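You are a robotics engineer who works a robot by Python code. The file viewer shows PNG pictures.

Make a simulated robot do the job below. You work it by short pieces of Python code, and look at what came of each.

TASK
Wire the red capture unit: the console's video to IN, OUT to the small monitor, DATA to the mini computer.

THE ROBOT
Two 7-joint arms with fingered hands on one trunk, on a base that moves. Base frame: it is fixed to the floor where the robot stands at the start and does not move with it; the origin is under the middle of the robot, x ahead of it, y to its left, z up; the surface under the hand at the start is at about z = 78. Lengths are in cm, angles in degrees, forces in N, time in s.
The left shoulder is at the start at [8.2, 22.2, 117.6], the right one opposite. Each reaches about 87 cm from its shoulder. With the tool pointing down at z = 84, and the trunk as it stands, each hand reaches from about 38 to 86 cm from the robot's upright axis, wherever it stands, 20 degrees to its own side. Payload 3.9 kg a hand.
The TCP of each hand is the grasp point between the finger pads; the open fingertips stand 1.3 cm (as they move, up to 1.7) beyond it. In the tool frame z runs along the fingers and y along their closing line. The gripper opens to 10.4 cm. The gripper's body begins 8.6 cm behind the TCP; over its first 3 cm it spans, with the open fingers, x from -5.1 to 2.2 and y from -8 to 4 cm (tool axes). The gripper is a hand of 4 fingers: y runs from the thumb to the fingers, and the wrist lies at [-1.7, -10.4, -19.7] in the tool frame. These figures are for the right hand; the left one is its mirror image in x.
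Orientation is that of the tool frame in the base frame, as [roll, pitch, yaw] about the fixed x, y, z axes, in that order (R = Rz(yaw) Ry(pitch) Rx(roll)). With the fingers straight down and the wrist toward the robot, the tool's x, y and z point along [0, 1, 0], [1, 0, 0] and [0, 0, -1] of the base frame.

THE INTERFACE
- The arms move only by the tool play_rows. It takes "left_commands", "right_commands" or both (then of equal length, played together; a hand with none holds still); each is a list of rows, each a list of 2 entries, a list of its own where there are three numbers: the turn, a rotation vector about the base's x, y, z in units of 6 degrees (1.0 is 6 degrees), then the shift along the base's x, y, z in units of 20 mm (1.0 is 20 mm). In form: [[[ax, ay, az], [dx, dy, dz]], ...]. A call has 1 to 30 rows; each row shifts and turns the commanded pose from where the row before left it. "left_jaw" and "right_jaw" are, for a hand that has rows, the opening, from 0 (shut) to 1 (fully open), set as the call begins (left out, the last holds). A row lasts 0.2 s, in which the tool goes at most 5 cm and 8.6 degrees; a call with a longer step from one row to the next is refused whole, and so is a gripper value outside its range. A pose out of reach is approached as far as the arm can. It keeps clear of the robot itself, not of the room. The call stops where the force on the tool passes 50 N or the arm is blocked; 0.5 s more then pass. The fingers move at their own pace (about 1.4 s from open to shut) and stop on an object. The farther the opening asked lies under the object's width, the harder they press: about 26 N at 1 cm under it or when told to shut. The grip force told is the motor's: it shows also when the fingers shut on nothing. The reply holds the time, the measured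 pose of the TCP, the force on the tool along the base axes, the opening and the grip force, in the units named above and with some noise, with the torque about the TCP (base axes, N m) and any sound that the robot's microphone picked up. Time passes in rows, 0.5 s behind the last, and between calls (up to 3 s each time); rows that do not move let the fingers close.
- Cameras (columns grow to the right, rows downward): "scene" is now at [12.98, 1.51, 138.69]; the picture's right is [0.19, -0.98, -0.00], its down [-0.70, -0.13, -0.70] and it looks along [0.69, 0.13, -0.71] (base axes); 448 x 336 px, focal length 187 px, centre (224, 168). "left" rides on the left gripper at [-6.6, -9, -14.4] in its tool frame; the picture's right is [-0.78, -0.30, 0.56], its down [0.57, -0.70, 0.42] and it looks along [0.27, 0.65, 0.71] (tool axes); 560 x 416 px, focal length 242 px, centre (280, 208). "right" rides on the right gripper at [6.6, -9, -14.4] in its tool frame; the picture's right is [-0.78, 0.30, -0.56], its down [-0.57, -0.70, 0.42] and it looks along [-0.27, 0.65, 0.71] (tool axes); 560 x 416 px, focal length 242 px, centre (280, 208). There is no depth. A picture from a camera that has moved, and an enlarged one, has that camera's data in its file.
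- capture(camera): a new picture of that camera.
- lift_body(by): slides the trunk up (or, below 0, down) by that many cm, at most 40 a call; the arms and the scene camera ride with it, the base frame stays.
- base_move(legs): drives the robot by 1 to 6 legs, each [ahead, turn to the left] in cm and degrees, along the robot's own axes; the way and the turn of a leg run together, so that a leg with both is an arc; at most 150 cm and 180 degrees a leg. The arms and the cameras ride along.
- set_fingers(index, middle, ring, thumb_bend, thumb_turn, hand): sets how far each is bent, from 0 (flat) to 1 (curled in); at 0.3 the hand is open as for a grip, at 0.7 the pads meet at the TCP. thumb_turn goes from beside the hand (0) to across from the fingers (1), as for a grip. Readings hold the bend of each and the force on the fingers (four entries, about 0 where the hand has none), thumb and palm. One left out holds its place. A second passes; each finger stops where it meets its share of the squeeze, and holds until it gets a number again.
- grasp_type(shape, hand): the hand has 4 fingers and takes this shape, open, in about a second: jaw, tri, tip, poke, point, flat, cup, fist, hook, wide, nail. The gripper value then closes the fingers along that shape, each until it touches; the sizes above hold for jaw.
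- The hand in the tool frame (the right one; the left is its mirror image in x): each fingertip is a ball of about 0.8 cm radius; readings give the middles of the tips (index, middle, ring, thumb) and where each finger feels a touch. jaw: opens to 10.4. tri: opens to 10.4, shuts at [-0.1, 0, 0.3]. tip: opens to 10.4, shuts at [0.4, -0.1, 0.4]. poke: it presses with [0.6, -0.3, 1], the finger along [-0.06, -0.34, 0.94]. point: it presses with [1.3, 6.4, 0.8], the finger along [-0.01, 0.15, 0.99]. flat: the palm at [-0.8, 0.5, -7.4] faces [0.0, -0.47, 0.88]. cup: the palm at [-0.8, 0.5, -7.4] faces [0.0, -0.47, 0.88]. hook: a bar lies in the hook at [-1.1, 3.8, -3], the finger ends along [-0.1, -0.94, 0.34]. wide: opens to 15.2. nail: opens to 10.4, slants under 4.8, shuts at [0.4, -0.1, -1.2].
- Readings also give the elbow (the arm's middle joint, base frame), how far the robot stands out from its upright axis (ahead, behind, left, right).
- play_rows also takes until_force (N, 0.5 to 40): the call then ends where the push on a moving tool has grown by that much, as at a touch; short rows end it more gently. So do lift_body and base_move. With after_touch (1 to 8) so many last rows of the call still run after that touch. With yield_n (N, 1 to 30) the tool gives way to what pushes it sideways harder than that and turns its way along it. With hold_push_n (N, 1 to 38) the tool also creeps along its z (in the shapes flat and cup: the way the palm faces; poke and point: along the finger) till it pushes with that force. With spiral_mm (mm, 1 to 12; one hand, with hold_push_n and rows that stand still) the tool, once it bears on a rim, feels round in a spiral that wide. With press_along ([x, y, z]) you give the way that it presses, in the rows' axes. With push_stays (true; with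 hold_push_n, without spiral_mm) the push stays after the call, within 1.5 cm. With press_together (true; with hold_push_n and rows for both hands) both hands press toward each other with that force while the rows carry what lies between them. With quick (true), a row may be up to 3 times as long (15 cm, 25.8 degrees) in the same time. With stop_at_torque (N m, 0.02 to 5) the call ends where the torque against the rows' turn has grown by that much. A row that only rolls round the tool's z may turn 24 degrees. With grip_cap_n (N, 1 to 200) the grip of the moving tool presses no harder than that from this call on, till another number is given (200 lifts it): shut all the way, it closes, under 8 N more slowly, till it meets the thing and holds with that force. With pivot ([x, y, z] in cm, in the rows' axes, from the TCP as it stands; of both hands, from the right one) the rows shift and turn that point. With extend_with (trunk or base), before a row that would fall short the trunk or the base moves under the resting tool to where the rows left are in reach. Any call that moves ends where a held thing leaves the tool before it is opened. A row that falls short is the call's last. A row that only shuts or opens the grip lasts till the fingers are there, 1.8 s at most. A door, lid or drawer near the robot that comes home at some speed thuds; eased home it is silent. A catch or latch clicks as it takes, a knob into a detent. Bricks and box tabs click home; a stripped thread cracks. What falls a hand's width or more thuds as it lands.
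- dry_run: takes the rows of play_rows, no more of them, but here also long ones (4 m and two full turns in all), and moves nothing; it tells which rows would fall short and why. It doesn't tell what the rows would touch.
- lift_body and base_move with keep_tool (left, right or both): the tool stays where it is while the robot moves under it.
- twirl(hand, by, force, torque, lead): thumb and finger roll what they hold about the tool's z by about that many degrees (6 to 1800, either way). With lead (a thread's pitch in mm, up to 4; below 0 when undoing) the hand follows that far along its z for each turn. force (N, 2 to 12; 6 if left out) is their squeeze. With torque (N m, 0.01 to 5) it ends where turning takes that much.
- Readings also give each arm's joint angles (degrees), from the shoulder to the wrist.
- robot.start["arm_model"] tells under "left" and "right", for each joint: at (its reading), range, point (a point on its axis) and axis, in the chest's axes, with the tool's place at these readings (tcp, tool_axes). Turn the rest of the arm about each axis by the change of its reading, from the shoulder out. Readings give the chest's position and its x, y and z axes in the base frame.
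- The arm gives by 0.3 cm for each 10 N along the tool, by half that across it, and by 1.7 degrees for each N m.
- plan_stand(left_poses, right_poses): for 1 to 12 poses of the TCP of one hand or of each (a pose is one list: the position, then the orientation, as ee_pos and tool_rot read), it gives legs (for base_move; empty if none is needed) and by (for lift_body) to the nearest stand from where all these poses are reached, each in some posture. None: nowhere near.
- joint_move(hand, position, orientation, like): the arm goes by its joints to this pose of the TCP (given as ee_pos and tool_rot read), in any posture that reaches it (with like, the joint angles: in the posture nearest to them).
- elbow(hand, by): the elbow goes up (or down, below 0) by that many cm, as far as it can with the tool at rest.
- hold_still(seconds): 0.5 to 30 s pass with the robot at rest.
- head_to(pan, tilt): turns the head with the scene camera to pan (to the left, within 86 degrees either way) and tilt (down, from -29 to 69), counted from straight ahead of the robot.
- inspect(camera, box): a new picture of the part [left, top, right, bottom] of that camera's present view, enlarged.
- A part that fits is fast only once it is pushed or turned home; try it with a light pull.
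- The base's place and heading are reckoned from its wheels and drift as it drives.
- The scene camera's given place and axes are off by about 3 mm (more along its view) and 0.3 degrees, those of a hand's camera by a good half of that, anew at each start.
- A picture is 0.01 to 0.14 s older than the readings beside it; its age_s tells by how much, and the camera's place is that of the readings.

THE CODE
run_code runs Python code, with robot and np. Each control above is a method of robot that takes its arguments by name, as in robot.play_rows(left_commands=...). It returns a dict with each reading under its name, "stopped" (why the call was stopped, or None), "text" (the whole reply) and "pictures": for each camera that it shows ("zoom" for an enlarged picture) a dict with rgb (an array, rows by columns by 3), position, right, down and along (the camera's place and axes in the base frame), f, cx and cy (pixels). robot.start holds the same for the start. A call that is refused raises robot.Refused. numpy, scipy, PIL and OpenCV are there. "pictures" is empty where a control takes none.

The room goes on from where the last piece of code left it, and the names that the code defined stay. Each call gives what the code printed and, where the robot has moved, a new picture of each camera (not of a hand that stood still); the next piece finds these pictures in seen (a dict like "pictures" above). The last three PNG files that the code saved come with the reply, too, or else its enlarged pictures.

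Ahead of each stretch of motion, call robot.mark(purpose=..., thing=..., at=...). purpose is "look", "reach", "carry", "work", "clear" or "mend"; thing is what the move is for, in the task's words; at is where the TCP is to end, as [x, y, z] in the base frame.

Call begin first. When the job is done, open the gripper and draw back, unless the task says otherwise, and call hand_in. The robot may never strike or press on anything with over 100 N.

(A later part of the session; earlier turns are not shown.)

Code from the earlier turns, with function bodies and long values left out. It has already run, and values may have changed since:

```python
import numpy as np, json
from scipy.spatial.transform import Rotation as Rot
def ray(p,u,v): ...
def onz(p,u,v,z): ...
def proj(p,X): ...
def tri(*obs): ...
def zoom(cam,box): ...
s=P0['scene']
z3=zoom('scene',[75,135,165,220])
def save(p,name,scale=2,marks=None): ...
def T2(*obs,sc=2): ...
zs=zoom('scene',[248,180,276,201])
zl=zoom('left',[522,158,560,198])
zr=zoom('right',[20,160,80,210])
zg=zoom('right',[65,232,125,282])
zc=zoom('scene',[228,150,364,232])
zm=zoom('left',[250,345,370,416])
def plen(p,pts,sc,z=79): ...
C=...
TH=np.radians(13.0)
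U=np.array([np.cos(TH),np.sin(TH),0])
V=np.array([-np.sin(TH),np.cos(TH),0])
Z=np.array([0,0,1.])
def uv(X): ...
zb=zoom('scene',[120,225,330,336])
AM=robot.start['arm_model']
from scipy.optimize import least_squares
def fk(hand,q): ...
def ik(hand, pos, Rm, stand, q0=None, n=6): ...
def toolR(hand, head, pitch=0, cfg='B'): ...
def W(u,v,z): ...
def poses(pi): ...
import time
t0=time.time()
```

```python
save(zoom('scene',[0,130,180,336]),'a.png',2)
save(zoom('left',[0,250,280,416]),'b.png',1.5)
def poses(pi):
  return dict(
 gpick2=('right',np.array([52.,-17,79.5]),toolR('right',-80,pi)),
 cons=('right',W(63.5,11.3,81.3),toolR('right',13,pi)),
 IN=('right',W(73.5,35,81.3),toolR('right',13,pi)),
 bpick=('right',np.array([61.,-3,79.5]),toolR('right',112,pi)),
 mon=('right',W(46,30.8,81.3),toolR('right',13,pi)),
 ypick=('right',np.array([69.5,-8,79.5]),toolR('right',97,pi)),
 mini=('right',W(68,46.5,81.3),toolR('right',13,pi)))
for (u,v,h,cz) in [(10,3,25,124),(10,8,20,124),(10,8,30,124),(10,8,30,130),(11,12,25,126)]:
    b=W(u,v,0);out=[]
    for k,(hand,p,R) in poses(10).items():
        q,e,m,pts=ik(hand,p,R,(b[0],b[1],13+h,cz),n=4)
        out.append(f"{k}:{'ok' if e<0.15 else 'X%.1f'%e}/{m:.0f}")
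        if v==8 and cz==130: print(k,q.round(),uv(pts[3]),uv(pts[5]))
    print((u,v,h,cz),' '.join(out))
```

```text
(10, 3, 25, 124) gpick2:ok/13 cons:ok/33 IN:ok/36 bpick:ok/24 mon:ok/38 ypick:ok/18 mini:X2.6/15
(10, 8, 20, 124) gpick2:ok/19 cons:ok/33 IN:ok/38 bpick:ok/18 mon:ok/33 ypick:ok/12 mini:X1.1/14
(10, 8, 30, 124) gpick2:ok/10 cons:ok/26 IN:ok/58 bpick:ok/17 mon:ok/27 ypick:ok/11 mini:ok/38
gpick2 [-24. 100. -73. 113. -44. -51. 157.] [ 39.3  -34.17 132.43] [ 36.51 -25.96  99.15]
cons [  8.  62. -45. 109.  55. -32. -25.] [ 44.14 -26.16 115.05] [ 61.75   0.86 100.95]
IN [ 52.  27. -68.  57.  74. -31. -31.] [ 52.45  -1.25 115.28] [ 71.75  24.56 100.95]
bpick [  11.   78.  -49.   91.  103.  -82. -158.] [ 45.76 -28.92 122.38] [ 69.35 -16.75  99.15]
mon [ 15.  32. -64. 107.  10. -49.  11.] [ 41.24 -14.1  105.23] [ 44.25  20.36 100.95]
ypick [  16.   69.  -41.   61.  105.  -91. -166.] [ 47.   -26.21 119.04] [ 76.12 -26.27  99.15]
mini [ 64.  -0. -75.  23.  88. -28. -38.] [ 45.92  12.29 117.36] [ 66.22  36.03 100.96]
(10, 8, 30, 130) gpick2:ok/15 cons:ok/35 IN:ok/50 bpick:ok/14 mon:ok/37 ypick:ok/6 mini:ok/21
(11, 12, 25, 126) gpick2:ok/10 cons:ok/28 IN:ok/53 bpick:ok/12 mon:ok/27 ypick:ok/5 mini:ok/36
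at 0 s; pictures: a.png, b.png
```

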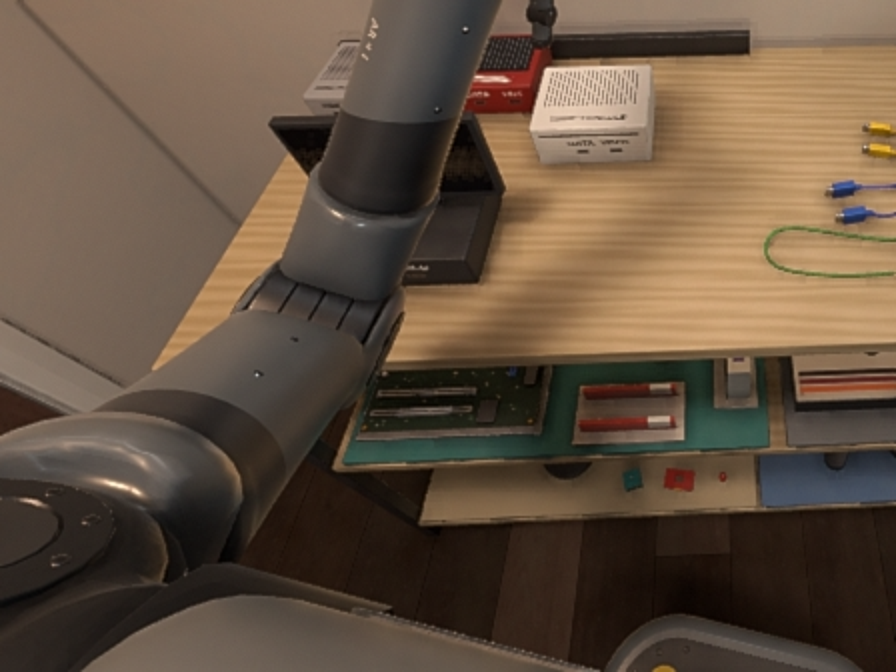

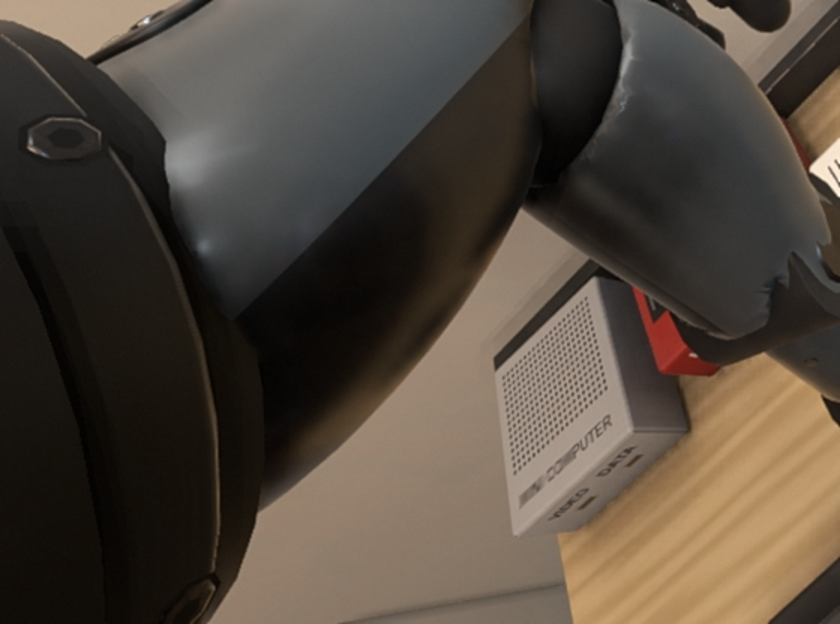

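```python
def brief(r,h='right'):
    print('t',r['time'],'stopped',r['stopped'],'pos',r[h+'_ee_pos'],'rot',r[h+'_tool_rot'],'F',r[h+'_force'],'T',r[h+'_wrist_torque'],'w',r[h+'_width'],'g',r[h+'_gripper_force'])
robot.mark(purpose='reach',thing='video cable for the console',at=[67.7,23.5,120])
r=robot.lift_body(by=7)
r=robot.base_move(legs=[[0,45],[12.3,0]])
print(r['text'])
```

```text
time: 8.6
left_ee_pos: [29.88, 64.78, 113.98]
left_tool_rot: [-180.0, 0.0, 134.4]
left_force: [0.0, 0.9, 0.0]
left_wrist_torque: [-0.04, -0.01, 0.01]
left_width: 10.35
left_gripper_force: 0.1
left_shape: jaw
left_bend: [0.3, 0.3, 0.3, 0.3, 0.98]
left_finger forces: [0.1, 0.0, 0.0, 0.0, 0.0, 0.0]
left_fingertips: [[-1.2, 5.85, 0.3], [1.13, 5.98, 0.38], [3.48, 5.99, -0.04], [-0.02, -6.02, 0.11]]
left_joint angles: [34.4, 27.9, -2.0, 120.6, 26.5, -113.2, 24.6]
left_elbow: [2.77, 50.1, 105.29]
right_ee_pos: [66.22, 21.14, 120.08]
right_tool_rot: [179.9, 0.0, 134.4]
right_force: [-0.1, 1.2, 0.4]
right_wrist_torque: [-0.01, 0.01, -0.02]
right_width: 10.36
right_gripper_force: 0.0
right_shape: jaw
right_bend: [0.3, 0.3, 0.3, 0.3, 0.98]
right_finger forces: [0.0, 0.0, 0.0, 0.1, 0.1, 0.0]
right_fingertips: [[1.21, 5.84, 0.32], [-1.08, 6.02, 0.38], [-3.47, 6.04, -0.08], [0.03, -6.01, 0.09]]
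right_joint angles: [25.6, 84.1, 0.5, 127.8, 75.6, -86.2, 44.8]
right_elbow: [53.63, -18.15, 123.98]
trunk travel left (down, up): [-69.5, 24.5]
robot x, y, heading: [7.09, 6.84, 44.6]
stands out: [64.3, 23.9, 40.7, 57.6]
chest position: [7.22, 7.13, 124.15]
chest axes: [[0.7144, 0.6997, -0.0002], [-0.6997, 0.7144, 0.0001], [0.0001, 0.0001, 1.0]]
head pan, tilt: [10.8, 45.4]
stops so far: 1
stopped in leg 2: the robot was blocked (the scanner: something stands in the base's way); the commanded pose is now the measured one
at 9 s; pictures: scene, right, left
```

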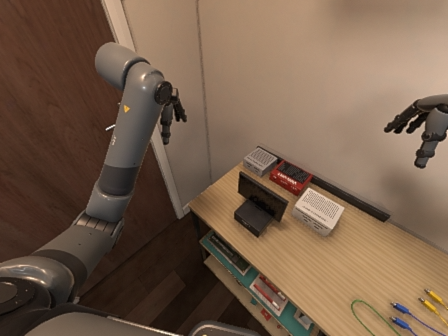

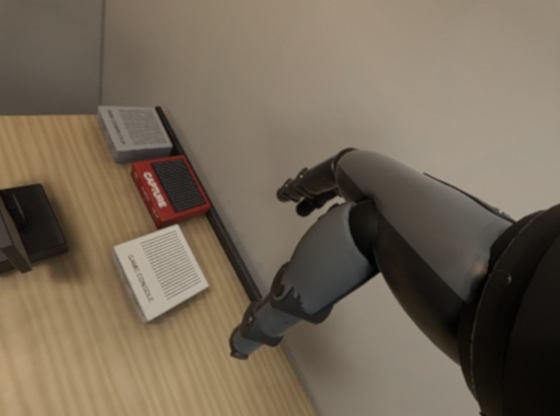

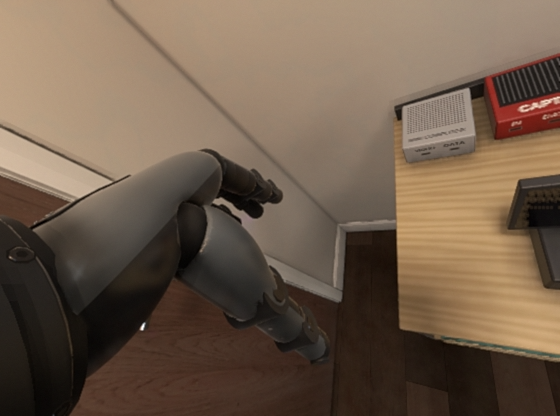

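```python
S1={k:v for k,v in seen.items()}
R1=r
c1=zoom('scene',[238,142,318,202]); c2=zoom('scene',[285,185,352,236]); c3=zoom('scene',[226,170,310,240])
save(c1,'a.png',2.5);save(c2,'b.png',2.5);save(c3,'c.png',2.5)
```

```text
at 9 s; pictures: a.png, b.png, c.png
```

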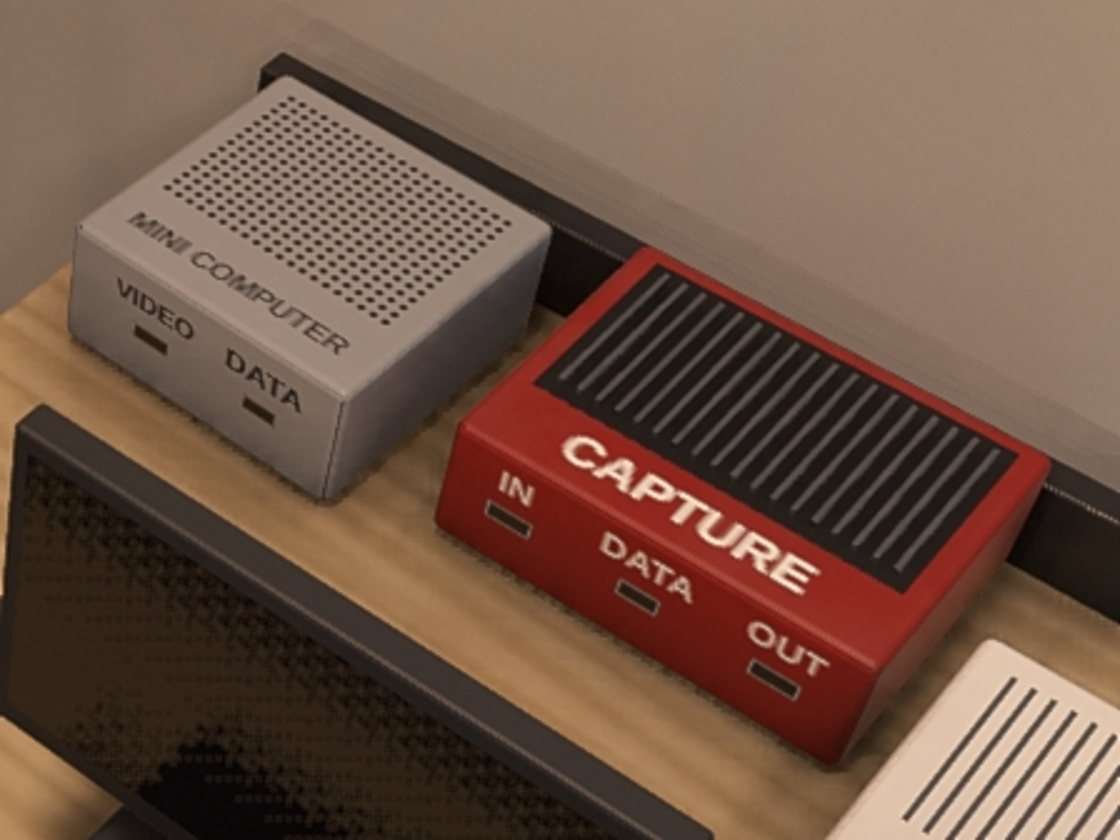

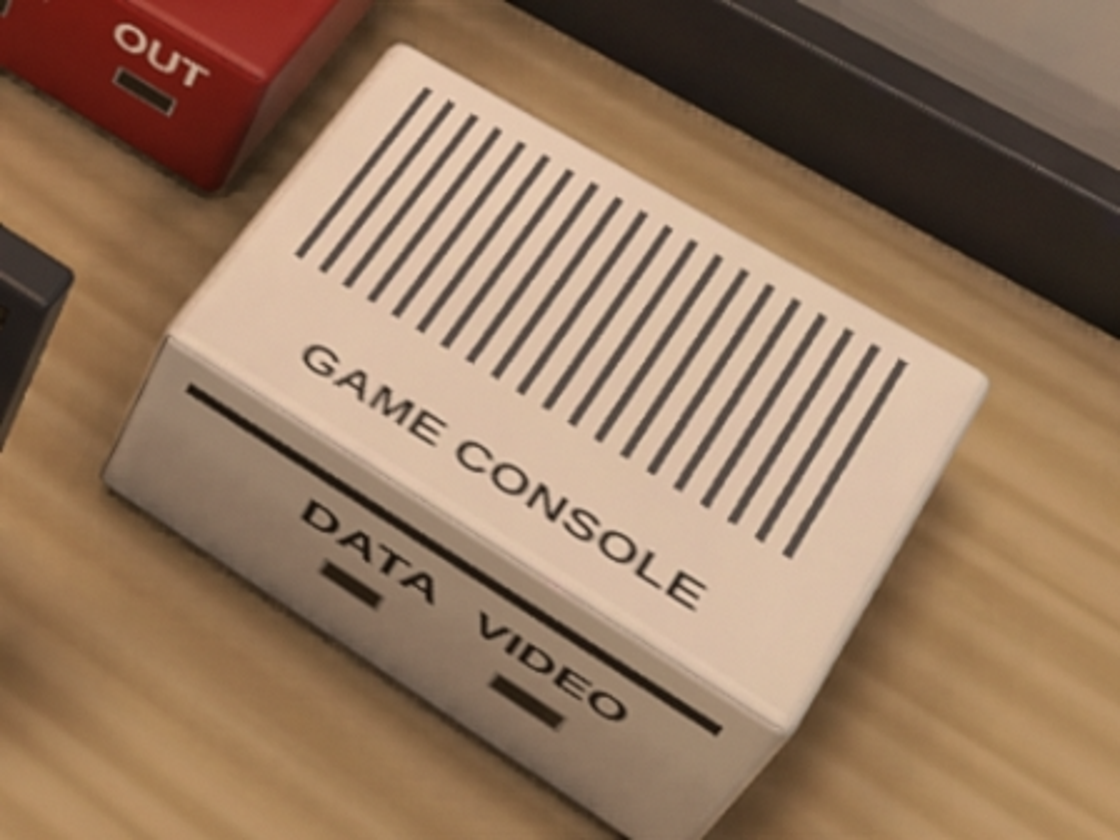

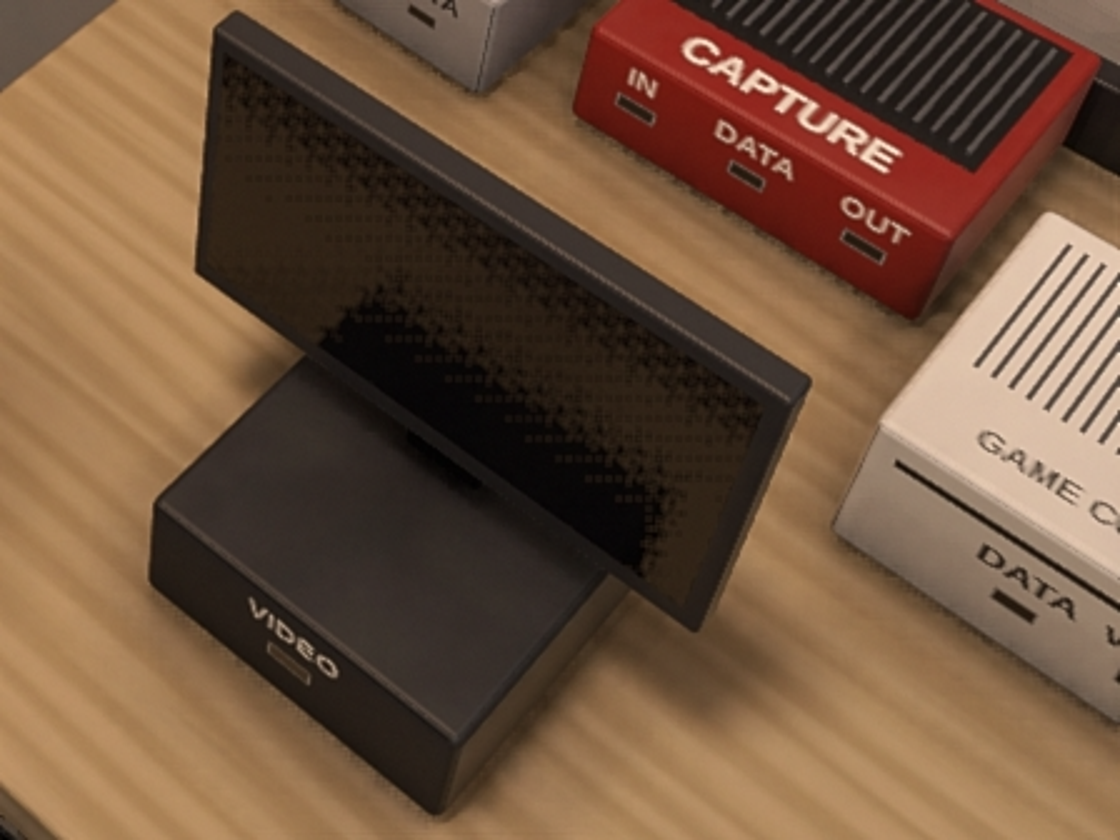

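```python
l1=zoom('left',[390,55,560,181]); r1=zoom('right',[85,100,255,230]); r2=zoom('right',[95,215,240,325])
save(l1,'a.png',2);save(r1,'b.png',2);save(r2,'c.png',2)
```

```text
at 9 s; pictures: a.png, b.png, c.png
```

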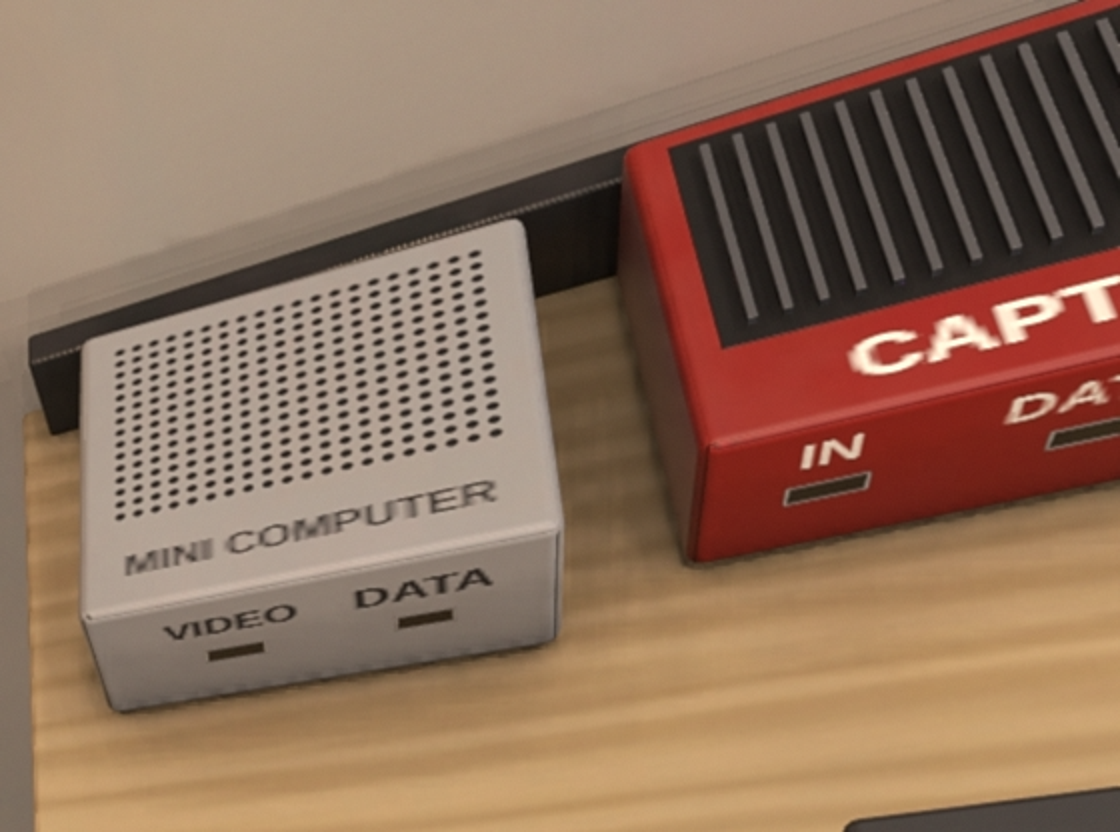

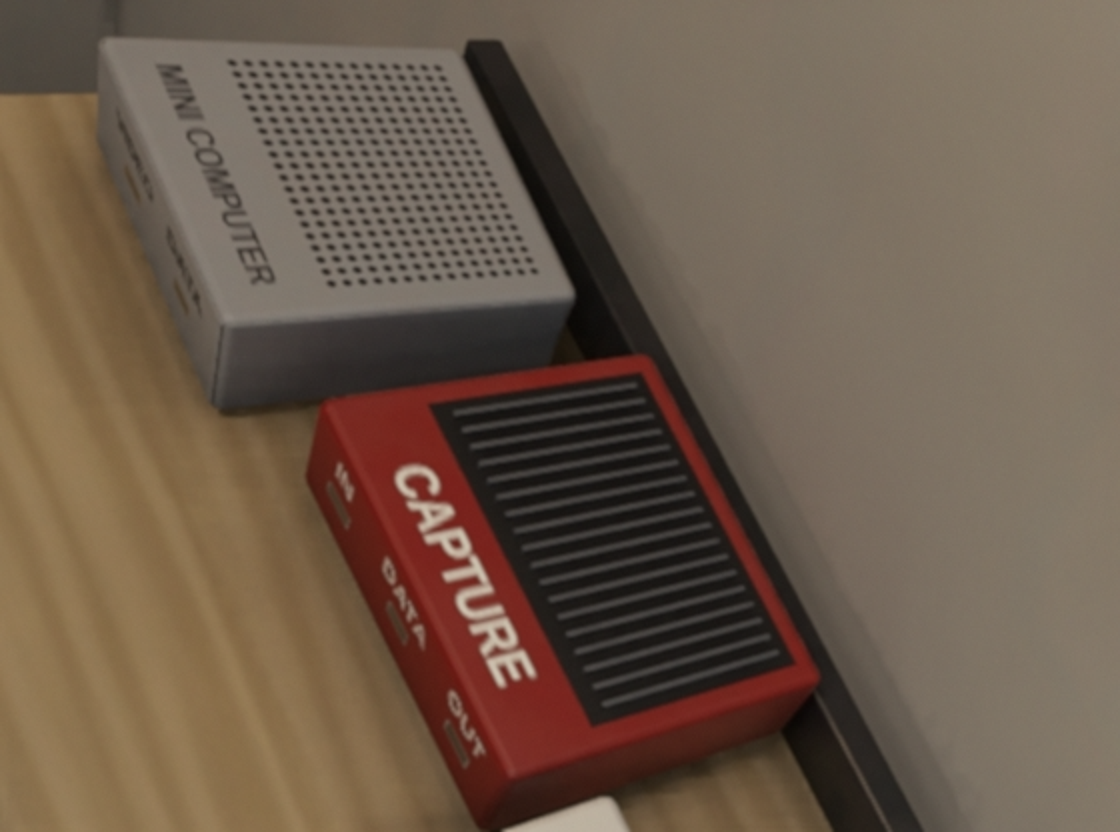

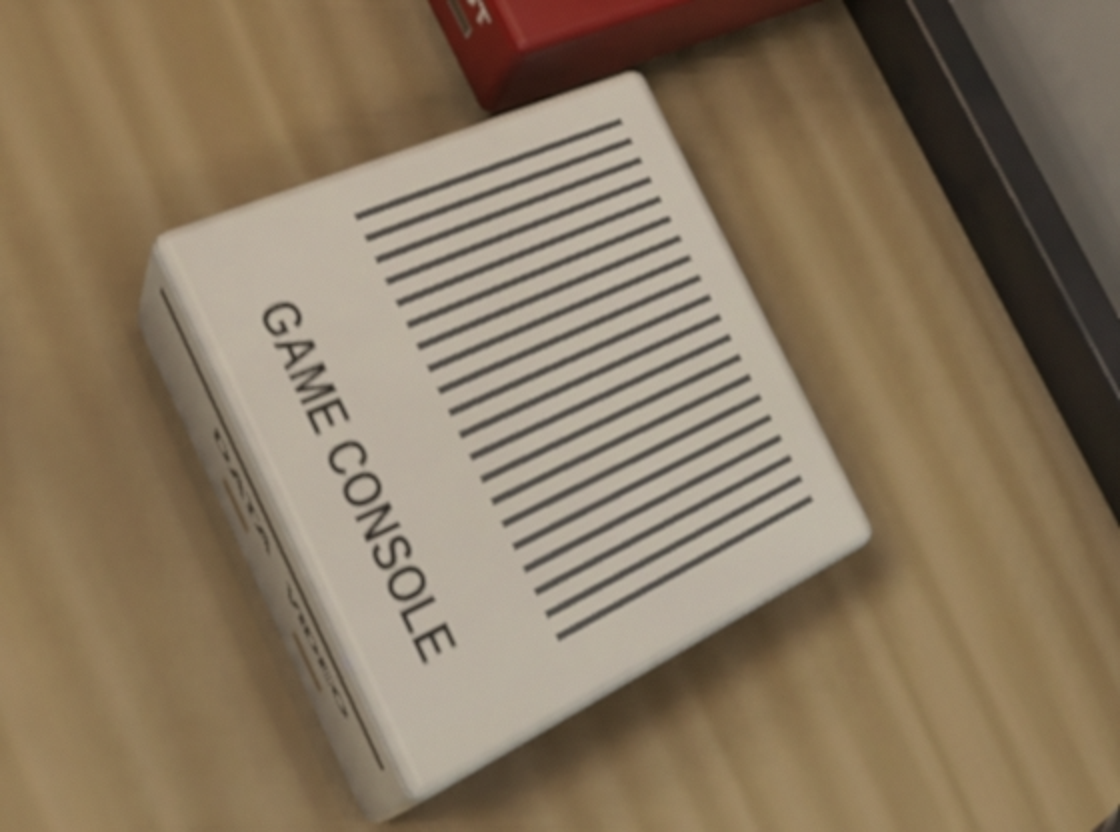

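```python
OBS=[]  # (name,cam,pic,u,v,stand)
def add(cam,p,sc,d,stand=1):
    q={k:v for k,v in p.items() if k!='rgb'}
    for n,(u,v) in d.items(): OBS.append((n,cam,q,u/sc,v/sc,stand))
CAL={c:np.zeros(6) for c in ('scene','left','right')}
def corr(p,c):
    M=np.c_[p['right'],p['down'],p['along']]
    M2=M@Rot.from_rotvec(np.radians(c[3:])).as_matrix()
    q=dict(p); q['position']=np.array(p['position'])+M@c[:3]; q['right'],q['down'],q['along']=M2.T
    return q
def cp(cam,p): return corr(p,CAL[cam])
PTS={}
def bundle(verbose=True,extra=None):
    names=sorted({o[0] for o in OBS if sum(1 for k in OBS if k[0]==o[0])>1})
    X0=np.array([tri(*[(o[2],o[3],o[4]) for o in OBS if o[0]==n])[0] for n in names])
    cams=list(CAL); ob=[o for o in OBS if o[0] in names]; ix={n:i for i,n in enumerate(names)}
    def f(x):
        C={c:x[6*i:6*i+6] for i,c in enumerate(cams)}; X=x[18:].reshape(-1,3); res=[]; cache={}
        for n,c,p,u,v,st in ob:
            if id(p) not in cache: cache[id(p)]=corr(p,C[c])
            q=cache[id(p)]; d=(X[ix[n]]-q['position'])@q['along']
            res+=list((proj(q,X[ix[n]])-[u,v])*d/p['f']/(0.04 if c=='scene' else 0.03))
        for c in cams:
            k=1 if c=='scene' else 0.6
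            res+=list(C[c]/np.array([.3,.3,.5,.3,.3,.3])/k)
        if extra: res+=list(extra(dict(zip(names,X)),C))
        return np.array(res)
    s=least_squares(f,np.r_[np.concatenate([CAL[c] for c in cams]),X0.ravel()],loss='soft_l1',f_scale=2)
    for i,c in enumerate(cams): CAL[c]=s.x[6*i:6*i+6]
    PTS.update(dict(zip(names,s.x[18:].reshape(-1,3))))
    rr=np.linalg.norm(s.fun[:2*len(ob)].reshape(-1,2),axis=1)
    print('rms',np.sqrt((rr**2).mean()),'big',[(o[0],o[1],round(e,1)) for o,e in zip(ob,rr) if e>2.5]); print(CAL)
    if verbose:
        for n in names: print(n,PTS[n],uv(PTS[n]))
add('scene',c1,2.5,dict(IN=(508.5,520),DATA=(638,597.5),OUT=(774,680),mDATA=(259,411),mVID=(151,340),mFL=(168,188),mFR=(386,323),mBR=(508,223),mBL=(291,98),kFL=(533,382),kFR=(905,594),kBR=(1020,455),kBL=(656,264)))
add('left',l1,2,dict(IN=(827,489),mDATA=(425.5,618.5),mVID=(236,652),mFL=(121,517),mFR=(496,433),mBR=(475,254),mBL=(120,353),kFL=(723,349),kBL=(668,150)))
add('right',r1,2,dict(IN=(339,506),DATA=(397,624),OUT=(457,744),mDATA=(183,297),mVID=(135,188),mFL=(232,63),mFR=(331,284),mBR=(534,271),mBL=(441,68),kFL=(430,405),kFR=(593,727),kBR=(796,664),kBL=(641,374)))
add('scene',c2,2.5,dict(cVID=(527,702),cDATA=(351,586),gFL=(299,257),gFR=(788,556),gBR=(903,361),gBL=(428,89),sL=(189,387),sR=(719,731)))
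add('right',r2,2,dict(cVID=(307,661),cDATA=(236,505),gFL=(357,217),gFR=(559,637),gBR=(812,498),gBL=(622,121),sL=(163,290),sR=(382,769)))
def flat(X,C):
    out=[]
    for grp in (['mFL','mFR','mBR','mBL'],['kFL','kFR','kBR','kBL'],['gFL','gFR','gBR','gBL'],['IN','DATA','OUT']):
        z=np.array([X[n][2] for n in grp]); out+=list((z-z.mean())/0.02)
    return out
bundle(extra=flat)
def hd(a,b): d=PTS[a]-PTS[b]; return np.degrees(np.arctan2(d[1],d[0]))
print('console',hd('gFL','gFR')-90,hd('gBL','gFL'),hd('sL','sR')-90,'capture',hd('kFL','kFR')-90,hd('kBL','kFL'),hd('IN','OUT')-90,'mini',hd('mFL','mFR')-90,hd('mBL','mFL'))
q=cp('scene',c3)
for n,(u,v,z) in dict(FL=(150,583,78.3),FR=(440,815,78.3),tFL=(160,503,82.9),tFR=(456,744,82.9),port=(289,664,80.7),topL=(222,30,98.5),topR=(800,398,98.5)).items(): print(n,onz(q,u/2.5,v/2.5,z),uv(onz(q,u/2.5,v/2.5,z)))
```

```text
rms 0.5930647918148112 big []
{'scene': array([-0.16,  0.13,  0.13,  0.03, -0.11,  0.13]), 'left': array([ 0.  , -0.06, -0.12,  0.11, -0.03, -0.02]), 'right': array([ 0.  , -0.01,  0.06,  0.02, -0.07, -0.04])}
DATA [67.33 46.09 80.93] [75.97 29.76 80.93]
IN [66.35 50.78 80.93] [76.07 34.55 80.93]
OUT [68.32 41.42 80.93] [75.89 24.99 80.93]
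cDATA [61.07 29.12 80.84] [66.05 14.64 80.84]
cVID [61.91 25.02 80.88] [65.95 10.45 80.88]
gBL [70.68 35.95 85.07] [76.96 19.13 85.07]
gBR [73.03 24.8  85.07] [76.73  7.74 85.07]
gFL [64.07 34.54 85.07] [70.19 19.24 85.07]
gFR [66.42 23.4  85.07] [69.99  7.86 85.07]
kBL [76.9  54.81 83.63] [87.26 36.1  83.63]
kBR [79.62 42.01 83.64] [87.03 23.02 83.64]
kFL [69.23 53.19 83.63] [79.42 36.26 83.63]
kFR [71.91 40.36 83.64] [79.15 23.15 83.64]
mBL [72.32 68.38 84.01] [85.85 50.36 84.01]
mBR [73.82 58.99 84.02] [85.2  40.87 84.02]
mDATA [62.97 59.16 80.97] [74.67 43.48 80.97]
mFL [65.36 67.18 84.02] [78.79 50.76 84.02]
mFR [66.92 57.83 84.01] [78.21 41.29 84.01]
mVID [62.23 63.91 80.83] [75.01 48.27 80.83]
sL [60.08 33.98 83.78] [66.18 19.6  83.78]
sR [62.57 21.93 83.81] [65.9   7.29 83.81]
console 11.958142197987144 12.027779478487092 11.700167644830387 capture 11.811351804294134 11.898285389734344 11.868145084701382 mini 9.495856952461608 9.801268209094475
FL [40.11 46.51 78.3 ] [49.55 36.3  78.3 ]
FR [42.66 35.1  78.3 ] [49.46 24.6  78.3 ]
tFL [40.37 46.59 82.9 ] [49.82 36.32 82.9 ]
tFR [42.62 35.22 82.9 ] [49.45 24.73 82.9 ]
port [41.09 40.76 80.7 ] [49.21 30.47 80.7 ]
topL [44.95 50.66 98.5 ] [55.19 39.25 98.5 ]
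topR [48.92 32.61 98.5 ] [55.   20.77 98.5 ]
at 9 s; pictures: none, as the robot has not moved
```

```python
robot.mark(purpose='look',thing='cables and ports',at=r['right_ee_pos'])
r=robot.head_to(pan=-38,tilt=50)
robot.mark(purpose='reach',thing='video cable for the console',at=[54,-17,84])
r=robot.grasp_type(shape='tip',hand='right')
print(r['text'])
```

```text
time: 11.1
left_ee_pos: [29.88, 64.78, 113.99]
left_tool_rot: [-180.0, 0.0, 134.4]
left_force: [0.1, -0.4, -0.1]
left_wrist_torque: [-0.03, 0.03, 0.01]
left_width: 10.35
left_gripper_force: 0.1
left_shape: jaw
left_bend: [0.3, 0.3, 0.3, 0.3, 0.98]
left_finger forces: [0.0, 0.1, 0.0, 0.0, 0.0, 0.0]
left_fingertips: [[-1.2, 5.85, 0.3], [1.13, 5.98, 0.38], [3.48, 5.99, -0.04], [-0.02, -6.02, 0.11]]
left_joint angles: [34.4, 27.9, -2.0, 120.6, 26.5, -113.2, 24.6]
left_elbow: [2.77, 50.1, 105.29]
right_ee_pos: [66.22, 21.13, 120.08]
right_tool_rot: [179.9, 0.0, 134.4]
right_force: [-0.6, -0.5, 0.5]
right_wrist_torque: [-0.03, 0.01, -0.01]
right_width: 9.78
right_gripper_force: 0.1
right_shape: tip
right_bend: [0.32, 0.9, 0.92, 0.3, 0.98]
right_finger forces: [0.1, 0.1, 0.0, 0.1, 0.0, 0.0]
right_fingertips: [[1.15, 5.84, 0.31], [-1.09, -0.31, -4.22], [-2.99, -0.72, -4.92], [0.03, -6.01, 0.09]]
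right_joint angles: [25.6, 84.1, 0.6, 127.8, 75.6, -86.2, 44.8]
right_elbow: [53.63, -18.15, 123.98]
trunk travel left (down, up): [-69.5, 24.5]
robot x, y, heading: [7.09, 6.84, 44.6]
stands out: [64.3, 23.9, 40.7, 57.6]
chest position: [7.21, 7.13, 124.15]
chest axes: [[0.7144, 0.6997, -0.0001], [-0.6997, 0.7144, 0.0001], [0.0001, 0.0, 1.0]]
head pan, tilt: [-37.9, 50.0]
stops so far: 1
at 11 s; pictures: scene, right
```

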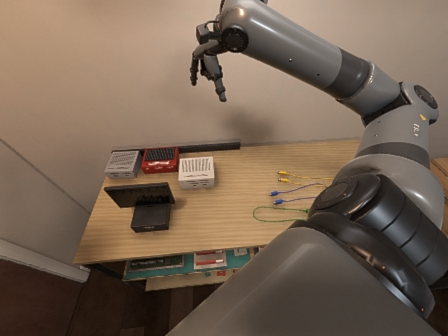

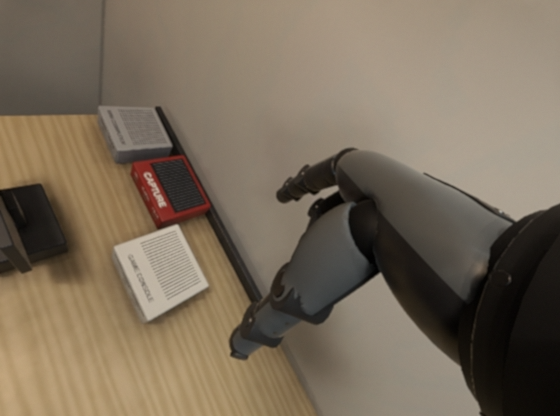

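```python
def state(r,h='right'):
    return np.array(r[h+'_ee_pos'],float),Rot.from_euler('xyz',r[h+'_tool_rot'],degrees=True).as_matrix()
p,Rm=state(r)
h1=zoom('scene',[170,10,270,110]); h2=zoom('right',[220,130,400,265])
tips=[p+Rm@np.array(t) for t in r['right_fingertips']]
save(cp('scene',h1),'a.png',2.5,marks=tips+[p+Rm@np.array([x,y,z]) for x in (-3,) for y in (0,2,4) for z in (0,-1,-2,-3)])
save(cp('right',h2),'b.png',2,marks=tips)
c4=zoom('scene',[172,150,222,192]);save(c4,'c.png',2.5)
```

```text
at 11 s; pictures: a.png, b.png, c.png
```

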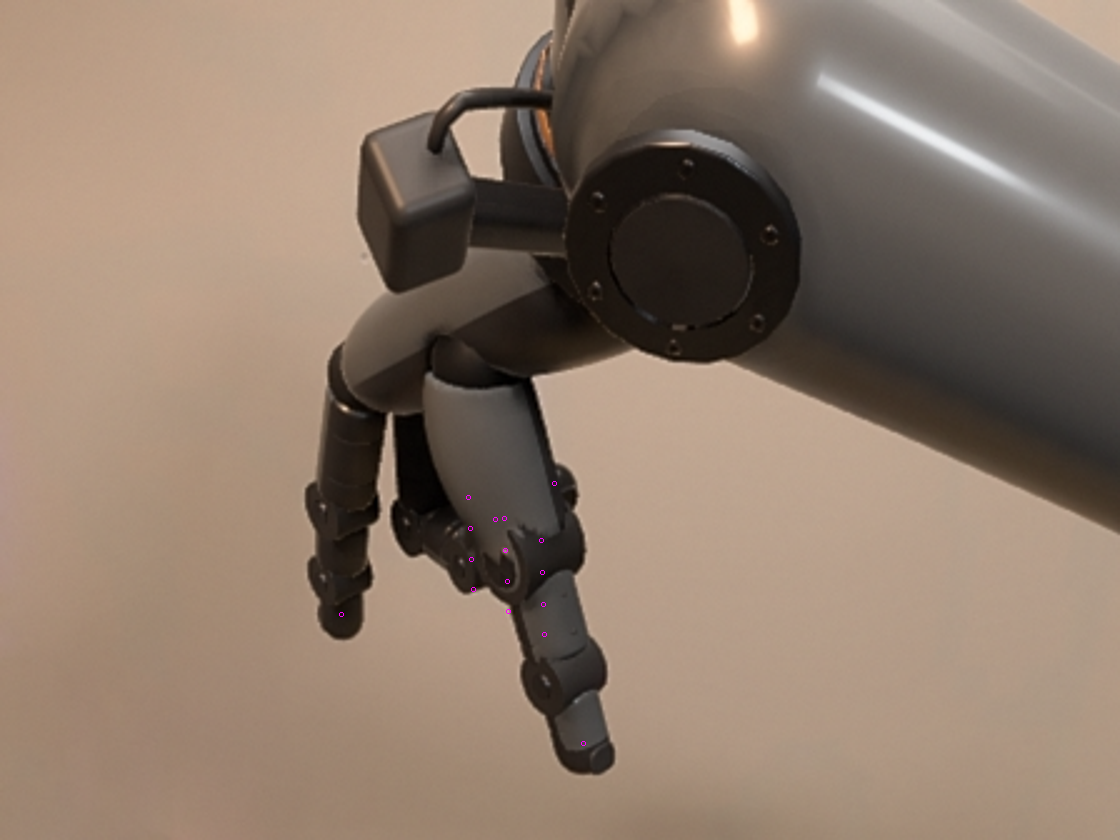

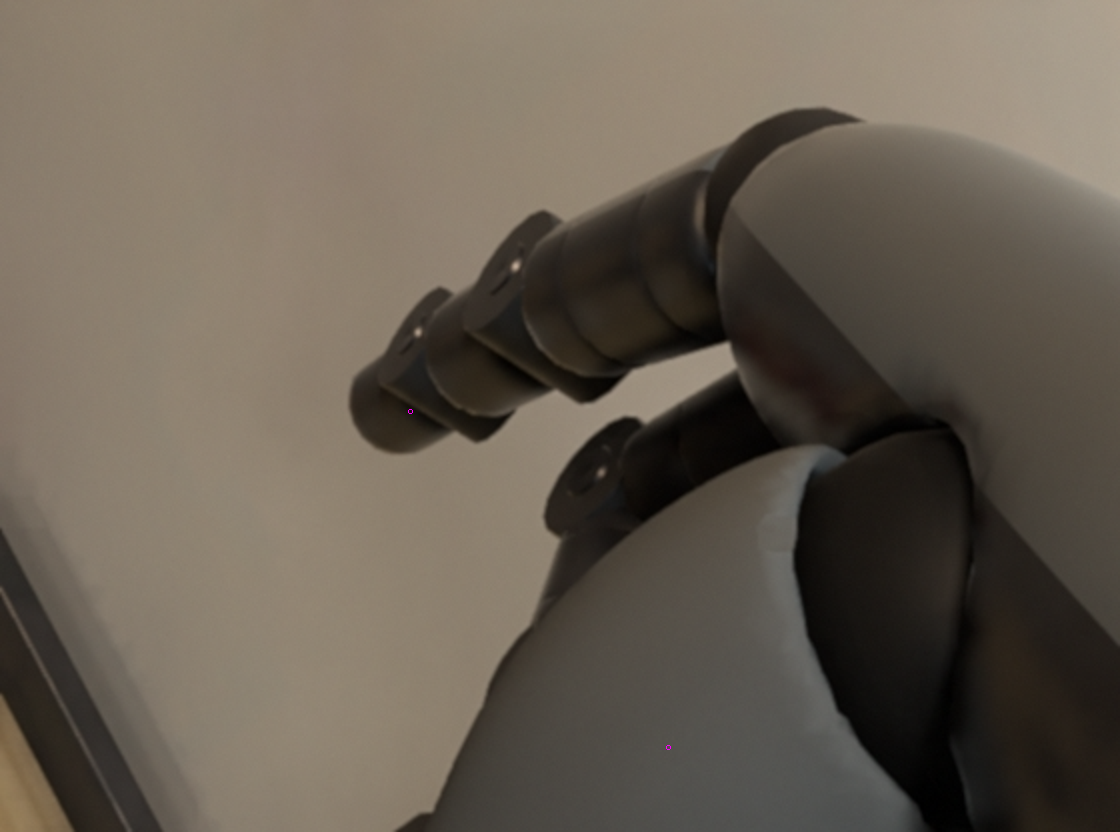

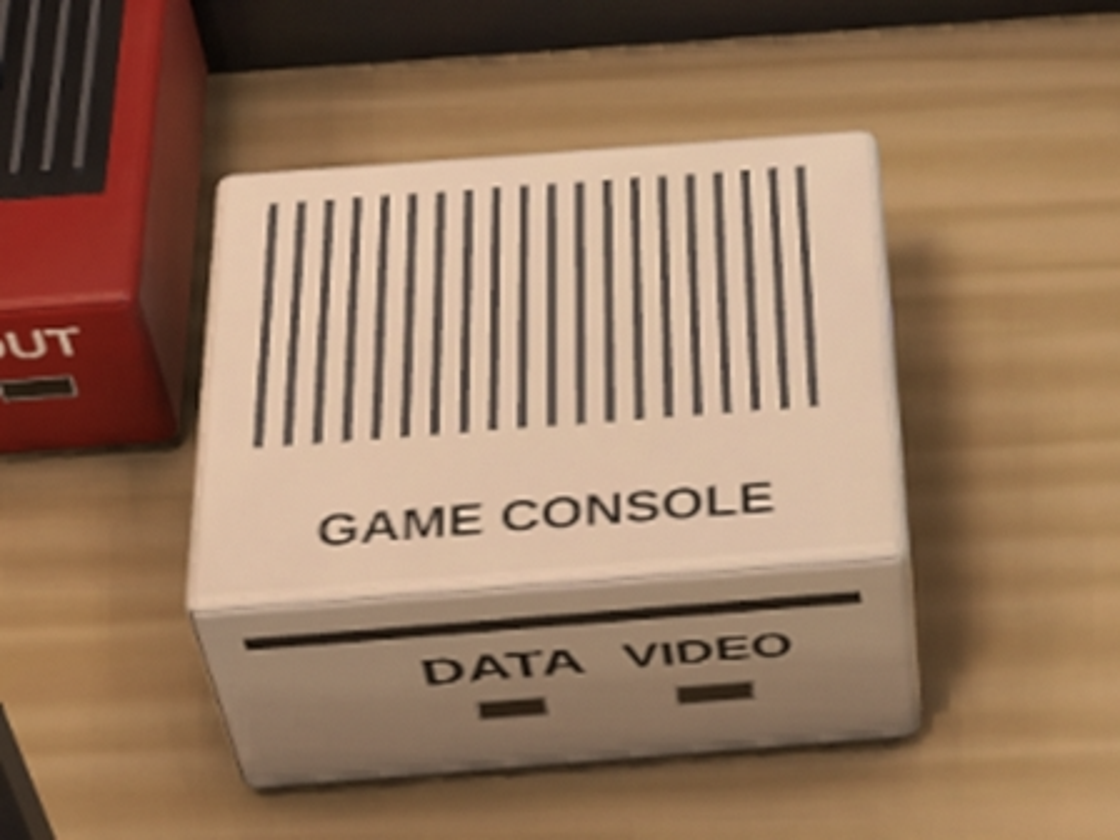

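```python
def intool(X,p=p,Rm=Rm): return Rm.T@(X-p)
def onplane(pic,u,v,P,n):
    o,d=ray(pic,u,v); return o+d*((P-o)@n)/(d@n)
q1=cp('scene',h1);q2=cp('right',h2)
for n,a,b in [('midPIP',(403,522),(587,478)),('idxPIP',(316,508),(503,277)),('idxDIP',(318,577),(408,338))]:
    X,e=tri((q1,a[0]/2.5,a[1]/2.5),(q2,b[0]/2,b[1]/2));print(n,intool(X),e)
for n,a,x in [('midDIP',(461,568),-0.15),('midPIP',(403,522),-0.15),('thIP',(543,682),1.0),('thMCP',(503,565),1.3)]:
    print(n,intool(onplane(q1,a[0]/2.5,a[1]/2.5,p+Rm[:,0]*x,Rm[:,0])))
add('scene',c4,2.5,dict(cVID=(715,692.5),cDATA=(512.5,708.5),gFL=(258,447),gFR=(814,407),gBR=(801,166),gBL=(274,204),sL=(245,645),sR=(860,597)))
bundle(False,flat)
print(PTS['cVID'])
g=zoom('scene',[245,165,325,225]);save(g,'a.png',2.5)
```

```text
midPIP [ 0.19  2.97 -3.4 ] [0.02, 0.02]
idxPIP [ 2.35  4.32 -3.91] [0.06, 0.06]
idxDIP [ 2.28  5.02 -1.55] [0.01, 0.01]
midDIP [-0.15  0.33 -2.83]
midPIP [-0.15  3.49 -3.14]
thIP [ 1.   -5.37 -1.9 ]
thMCP [ 1.3  -4.04 -4.86]
rms 0.5887712304515805 big []
{'scene': array([-0.23,  0.2 , -0.04,  0.  , -0.11,  0.11]), 'left': array([-0.02,  0.01, -0.11,  0.07, -0.04, -0.01]), 'right': array([ 0.05,  0.05,  0.02, -0.02, -0.03, -0.07])}
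[61.97 24.91 80.65]
at 11 s; pictures: a.png
```

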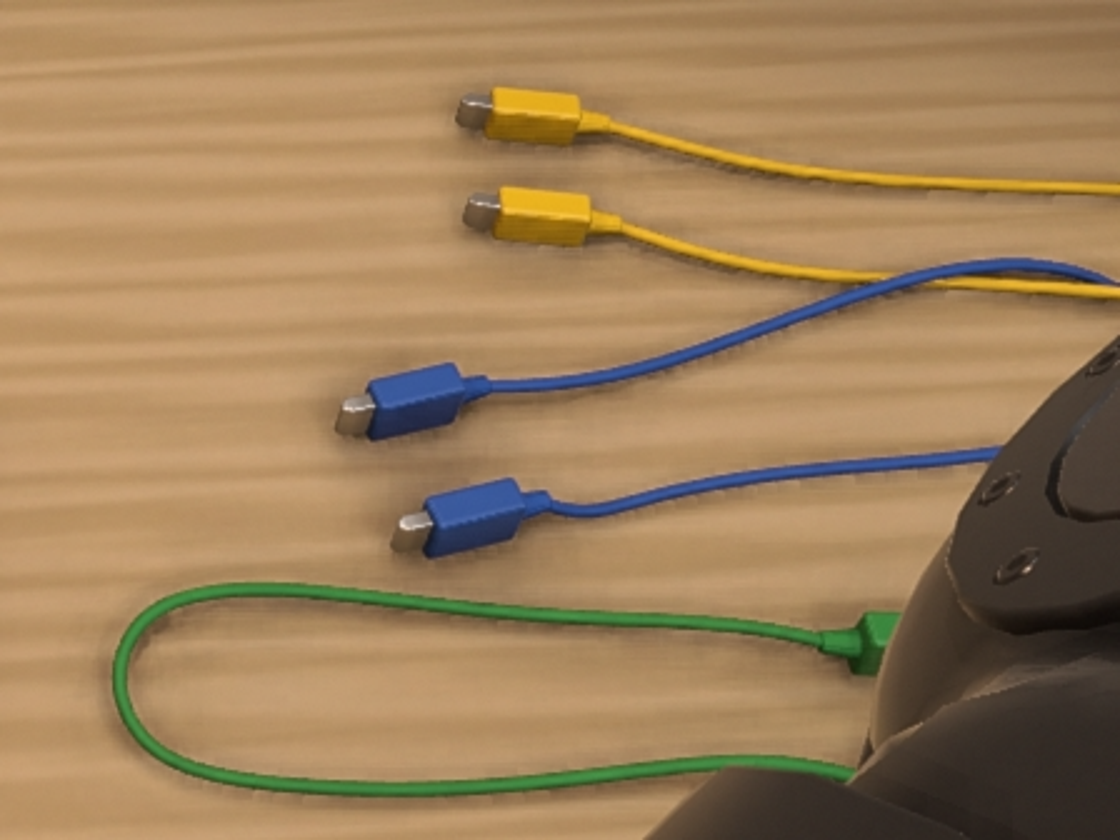

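```python
from scipy.spatial.transform import Slerp
from scipy.interpolate import CubicSpline, PchipInterpolator
LAST={'r':r}
def mkrows(p0,R0,way,step=3.5,rstep=6.5,nmin=2):
    # way: list of (pos,R); smooth path through them with ease in/out
    P=[np.array(p0,float)]+[np.array(w[0],float) for w in way]; Rs=[R0]+[w[1] for w in way]
    L=[0]
    for i in range(1,len(P)):
        a=np.degrees(np.linalg.norm(Rot.from_matrix(Rs[i]@Rs[i-1].T).as_rotvec()))
        L.append(L[-1]+max(np.linalg.norm(P[i]-P[i-1])/step,a/rstep,1e-3))
    L=np.array(L); sp=PchipInterpolator(L,np.array(P)); sl=Slerp(L,Rot.from_matrix(np.array(Rs)))
    n=max(nmin,int(np.ceil(L[-1]))+(2 if L[-1]>2 else 0))
    while True:
        w=np.ones(n)
        if n>=5: w[[0,-1]]=0.35; w[[1,-2]]=0.75
        s=np.clip(np.r_[0,np.cumsum(w)]/w.sum()*L[-1],0,L[-1]); PP=sp(s); RR=sl(s)
        rows=[[list(map(float,np.degrees((RR[i+1]*RR[i].inv()).as_rotvec())/6)),list(map(float,(PP[i+1]-PP[i])/2))] for i in range(n)]
        if max(np.linalg.norm(x[1])*2 for x in rows)<min(4.9,step*1.35) and max(np.linalg.norm(x[0])*6 for x in rows)<8.4: return rows
        n+=1
def go(way,h='right',jaw=None,step=3.5,rstep=6.5,nmin=2,dry=False,still=0,**kw):
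    p0,R0=state(LAST['r'],h)
    rows=mkrows(p0,R0,way,step,rstep,nmin)+[[[0,0,0],[0,0,0]]]*still
    if dry:
        print(len(rows),robot.dry_run(**{h+'_commands':rows[:30]})['text']); return rows
    for i in range(0,len(rows),30):
        a={h+'_commands':rows[i:i+30]}
        if jaw is not None: a[h+'_jaw']=jaw
        r=robot.play_rows(**a,**kw); LAST['r']=r; brief(r,h)
        if r['stopped']: break
    return r
TABZ=78.15
# odometry offset from the blue plug
qg=cp('scene',g); 
b_now=np.mean([onz(qg,u/2.5,v/2.5,80.0) for u,v in [(370,380),(376,402),(456,363),(463,386)]],0)
qz=cp('right',zr); b_old=np.mean([onz(qz,u/2,v/2,80.0) for u,v in [(503,165),(460,238),(838,255),(798,325)]],0)
print(b_now,b_old)
qz=cp('right',zg)
for nm,c in (('g1',[(598,138),(528,215),(868,255),(808,338)]),('g2',[(312,498),(234,592),(607,613),(538,712)])):
    X=np.array([onz(qz,u/2,v/2,80.0) for u,v in c]); d=X[2:].mean(0)-X[:2].mean(0)
    print(nm,X.mean(0)+b_now-b_old,np.degrees(np.arctan2(d[1],d[0])),np.linalg.norm(d),np.linalg.norm(X[0]-X[1]))
print('blue cable',onz(qg,900/2.5,460/2.5,78.4),onz(qg,995/2.5,452/2.5,78.4),'g1 back',onz(qg,860/2.5,622/2.5,80))
```

```text
[61.83 -4.02 80.  ] [62.05 -3.   80.  ]
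g1 [ 55.66 -17.19  80.  ] -84.61955936342981 2.6305808508139523 0.9232361862464695
g2 [ 51.71 -17.65  80.  ] -84.26804668724907 2.6229744965431134 0.9659614078444221
blue cable [ 61.78 -18.27  78.4 ] [ 62.36 -21.07  78.4 ] g1 back [ 55.4  -15.56  80.  ]
at 11 s; pictures: none, as the robot has not moved
```

```python
def pinchM(idx,th):
    c=np.array(idx,float)-np.array(th,float); c/=np.linalg.norm(c)
    z=np.array([0,0,1.]); z-=c*(z@c); z/=np.linalg.norm(z)
    return np.c_[np.cross(c,z),c,z]
PM=pinchM([0.8,1.65,0.4],[0,-1.8,0.28]); PC=np.array([0.4,-0.08,0.34])
def handR(head,pitch,h='right'): return toolR(h,head,pitch)@PM.T
def dirv(hd): return np.array([np.cos(np.radians(hd)),np.sin(np.radians(hd)),0])
G1=np.array([55.6,-17.2,79.1]); hg=-84.6
Rg=handR(hg,20); side=dirv(hg+90)
tgt=G1+side*1.0-dirv(hg)*0.3; tgt[2]=85.5
tcp=tgt-Rg@PC
p0,R0=state(r)
mid=(p0+tcp)/2+np.array([-2,-3,3]); Rmid=Slerp([0,1],Rot.from_matrix([R0,Rg]))(0.55).as_matrix()
way=[(mid,Rmid),(tcp,Rg)]
go(way,dry=True)
robot.mark(purpose='reach',thing='video cable for the console',at=list(tcp))
r=go(way,jaw=0.42)
print(r['right_fingertips'],r['right_joint angles'],r['right_elbow'])
```

```text
18 right hand would fall short: row 5, 6, 7, 8, 9, 10, 11, 12, 13, 14, 15, 16, 17, 18 (row 5: joint 4 at its end (1 is at the shoulder); short by 1.9 cm and 2.0 degrees; another posture of the arm reaches the last pose; with extend_with the robot looks for a place from which the rows are in reach)
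right fingertips at the last pose, as now bent (base frame): [[62.5, -16.5, 85.9], [55.9, -16.5, 90.2], [55.1, -18.0, 91.4], [50.7, -16.3, 85.2]]
t 13.3 stopped None pos [62.89, 11.16, 114.8] rot [-179.8, 5.0, 122.2] F [0.4, 0.2, 0.4] T [-0.02, 0.01, 0.0] w 4.38 g 0.1
[[0.88, 2.75, 0.42], [-1.06, -0.33, -4.62], [-2.99, -0.76, -5.29], [-0.02, -3.01, 0.32]] [-50.6, 91.0, 61.8, 143.8, 72.0, -75.3, 56.5] [44.34, -27.78, 128.74]
at 13 s; pictures: scene, right
```

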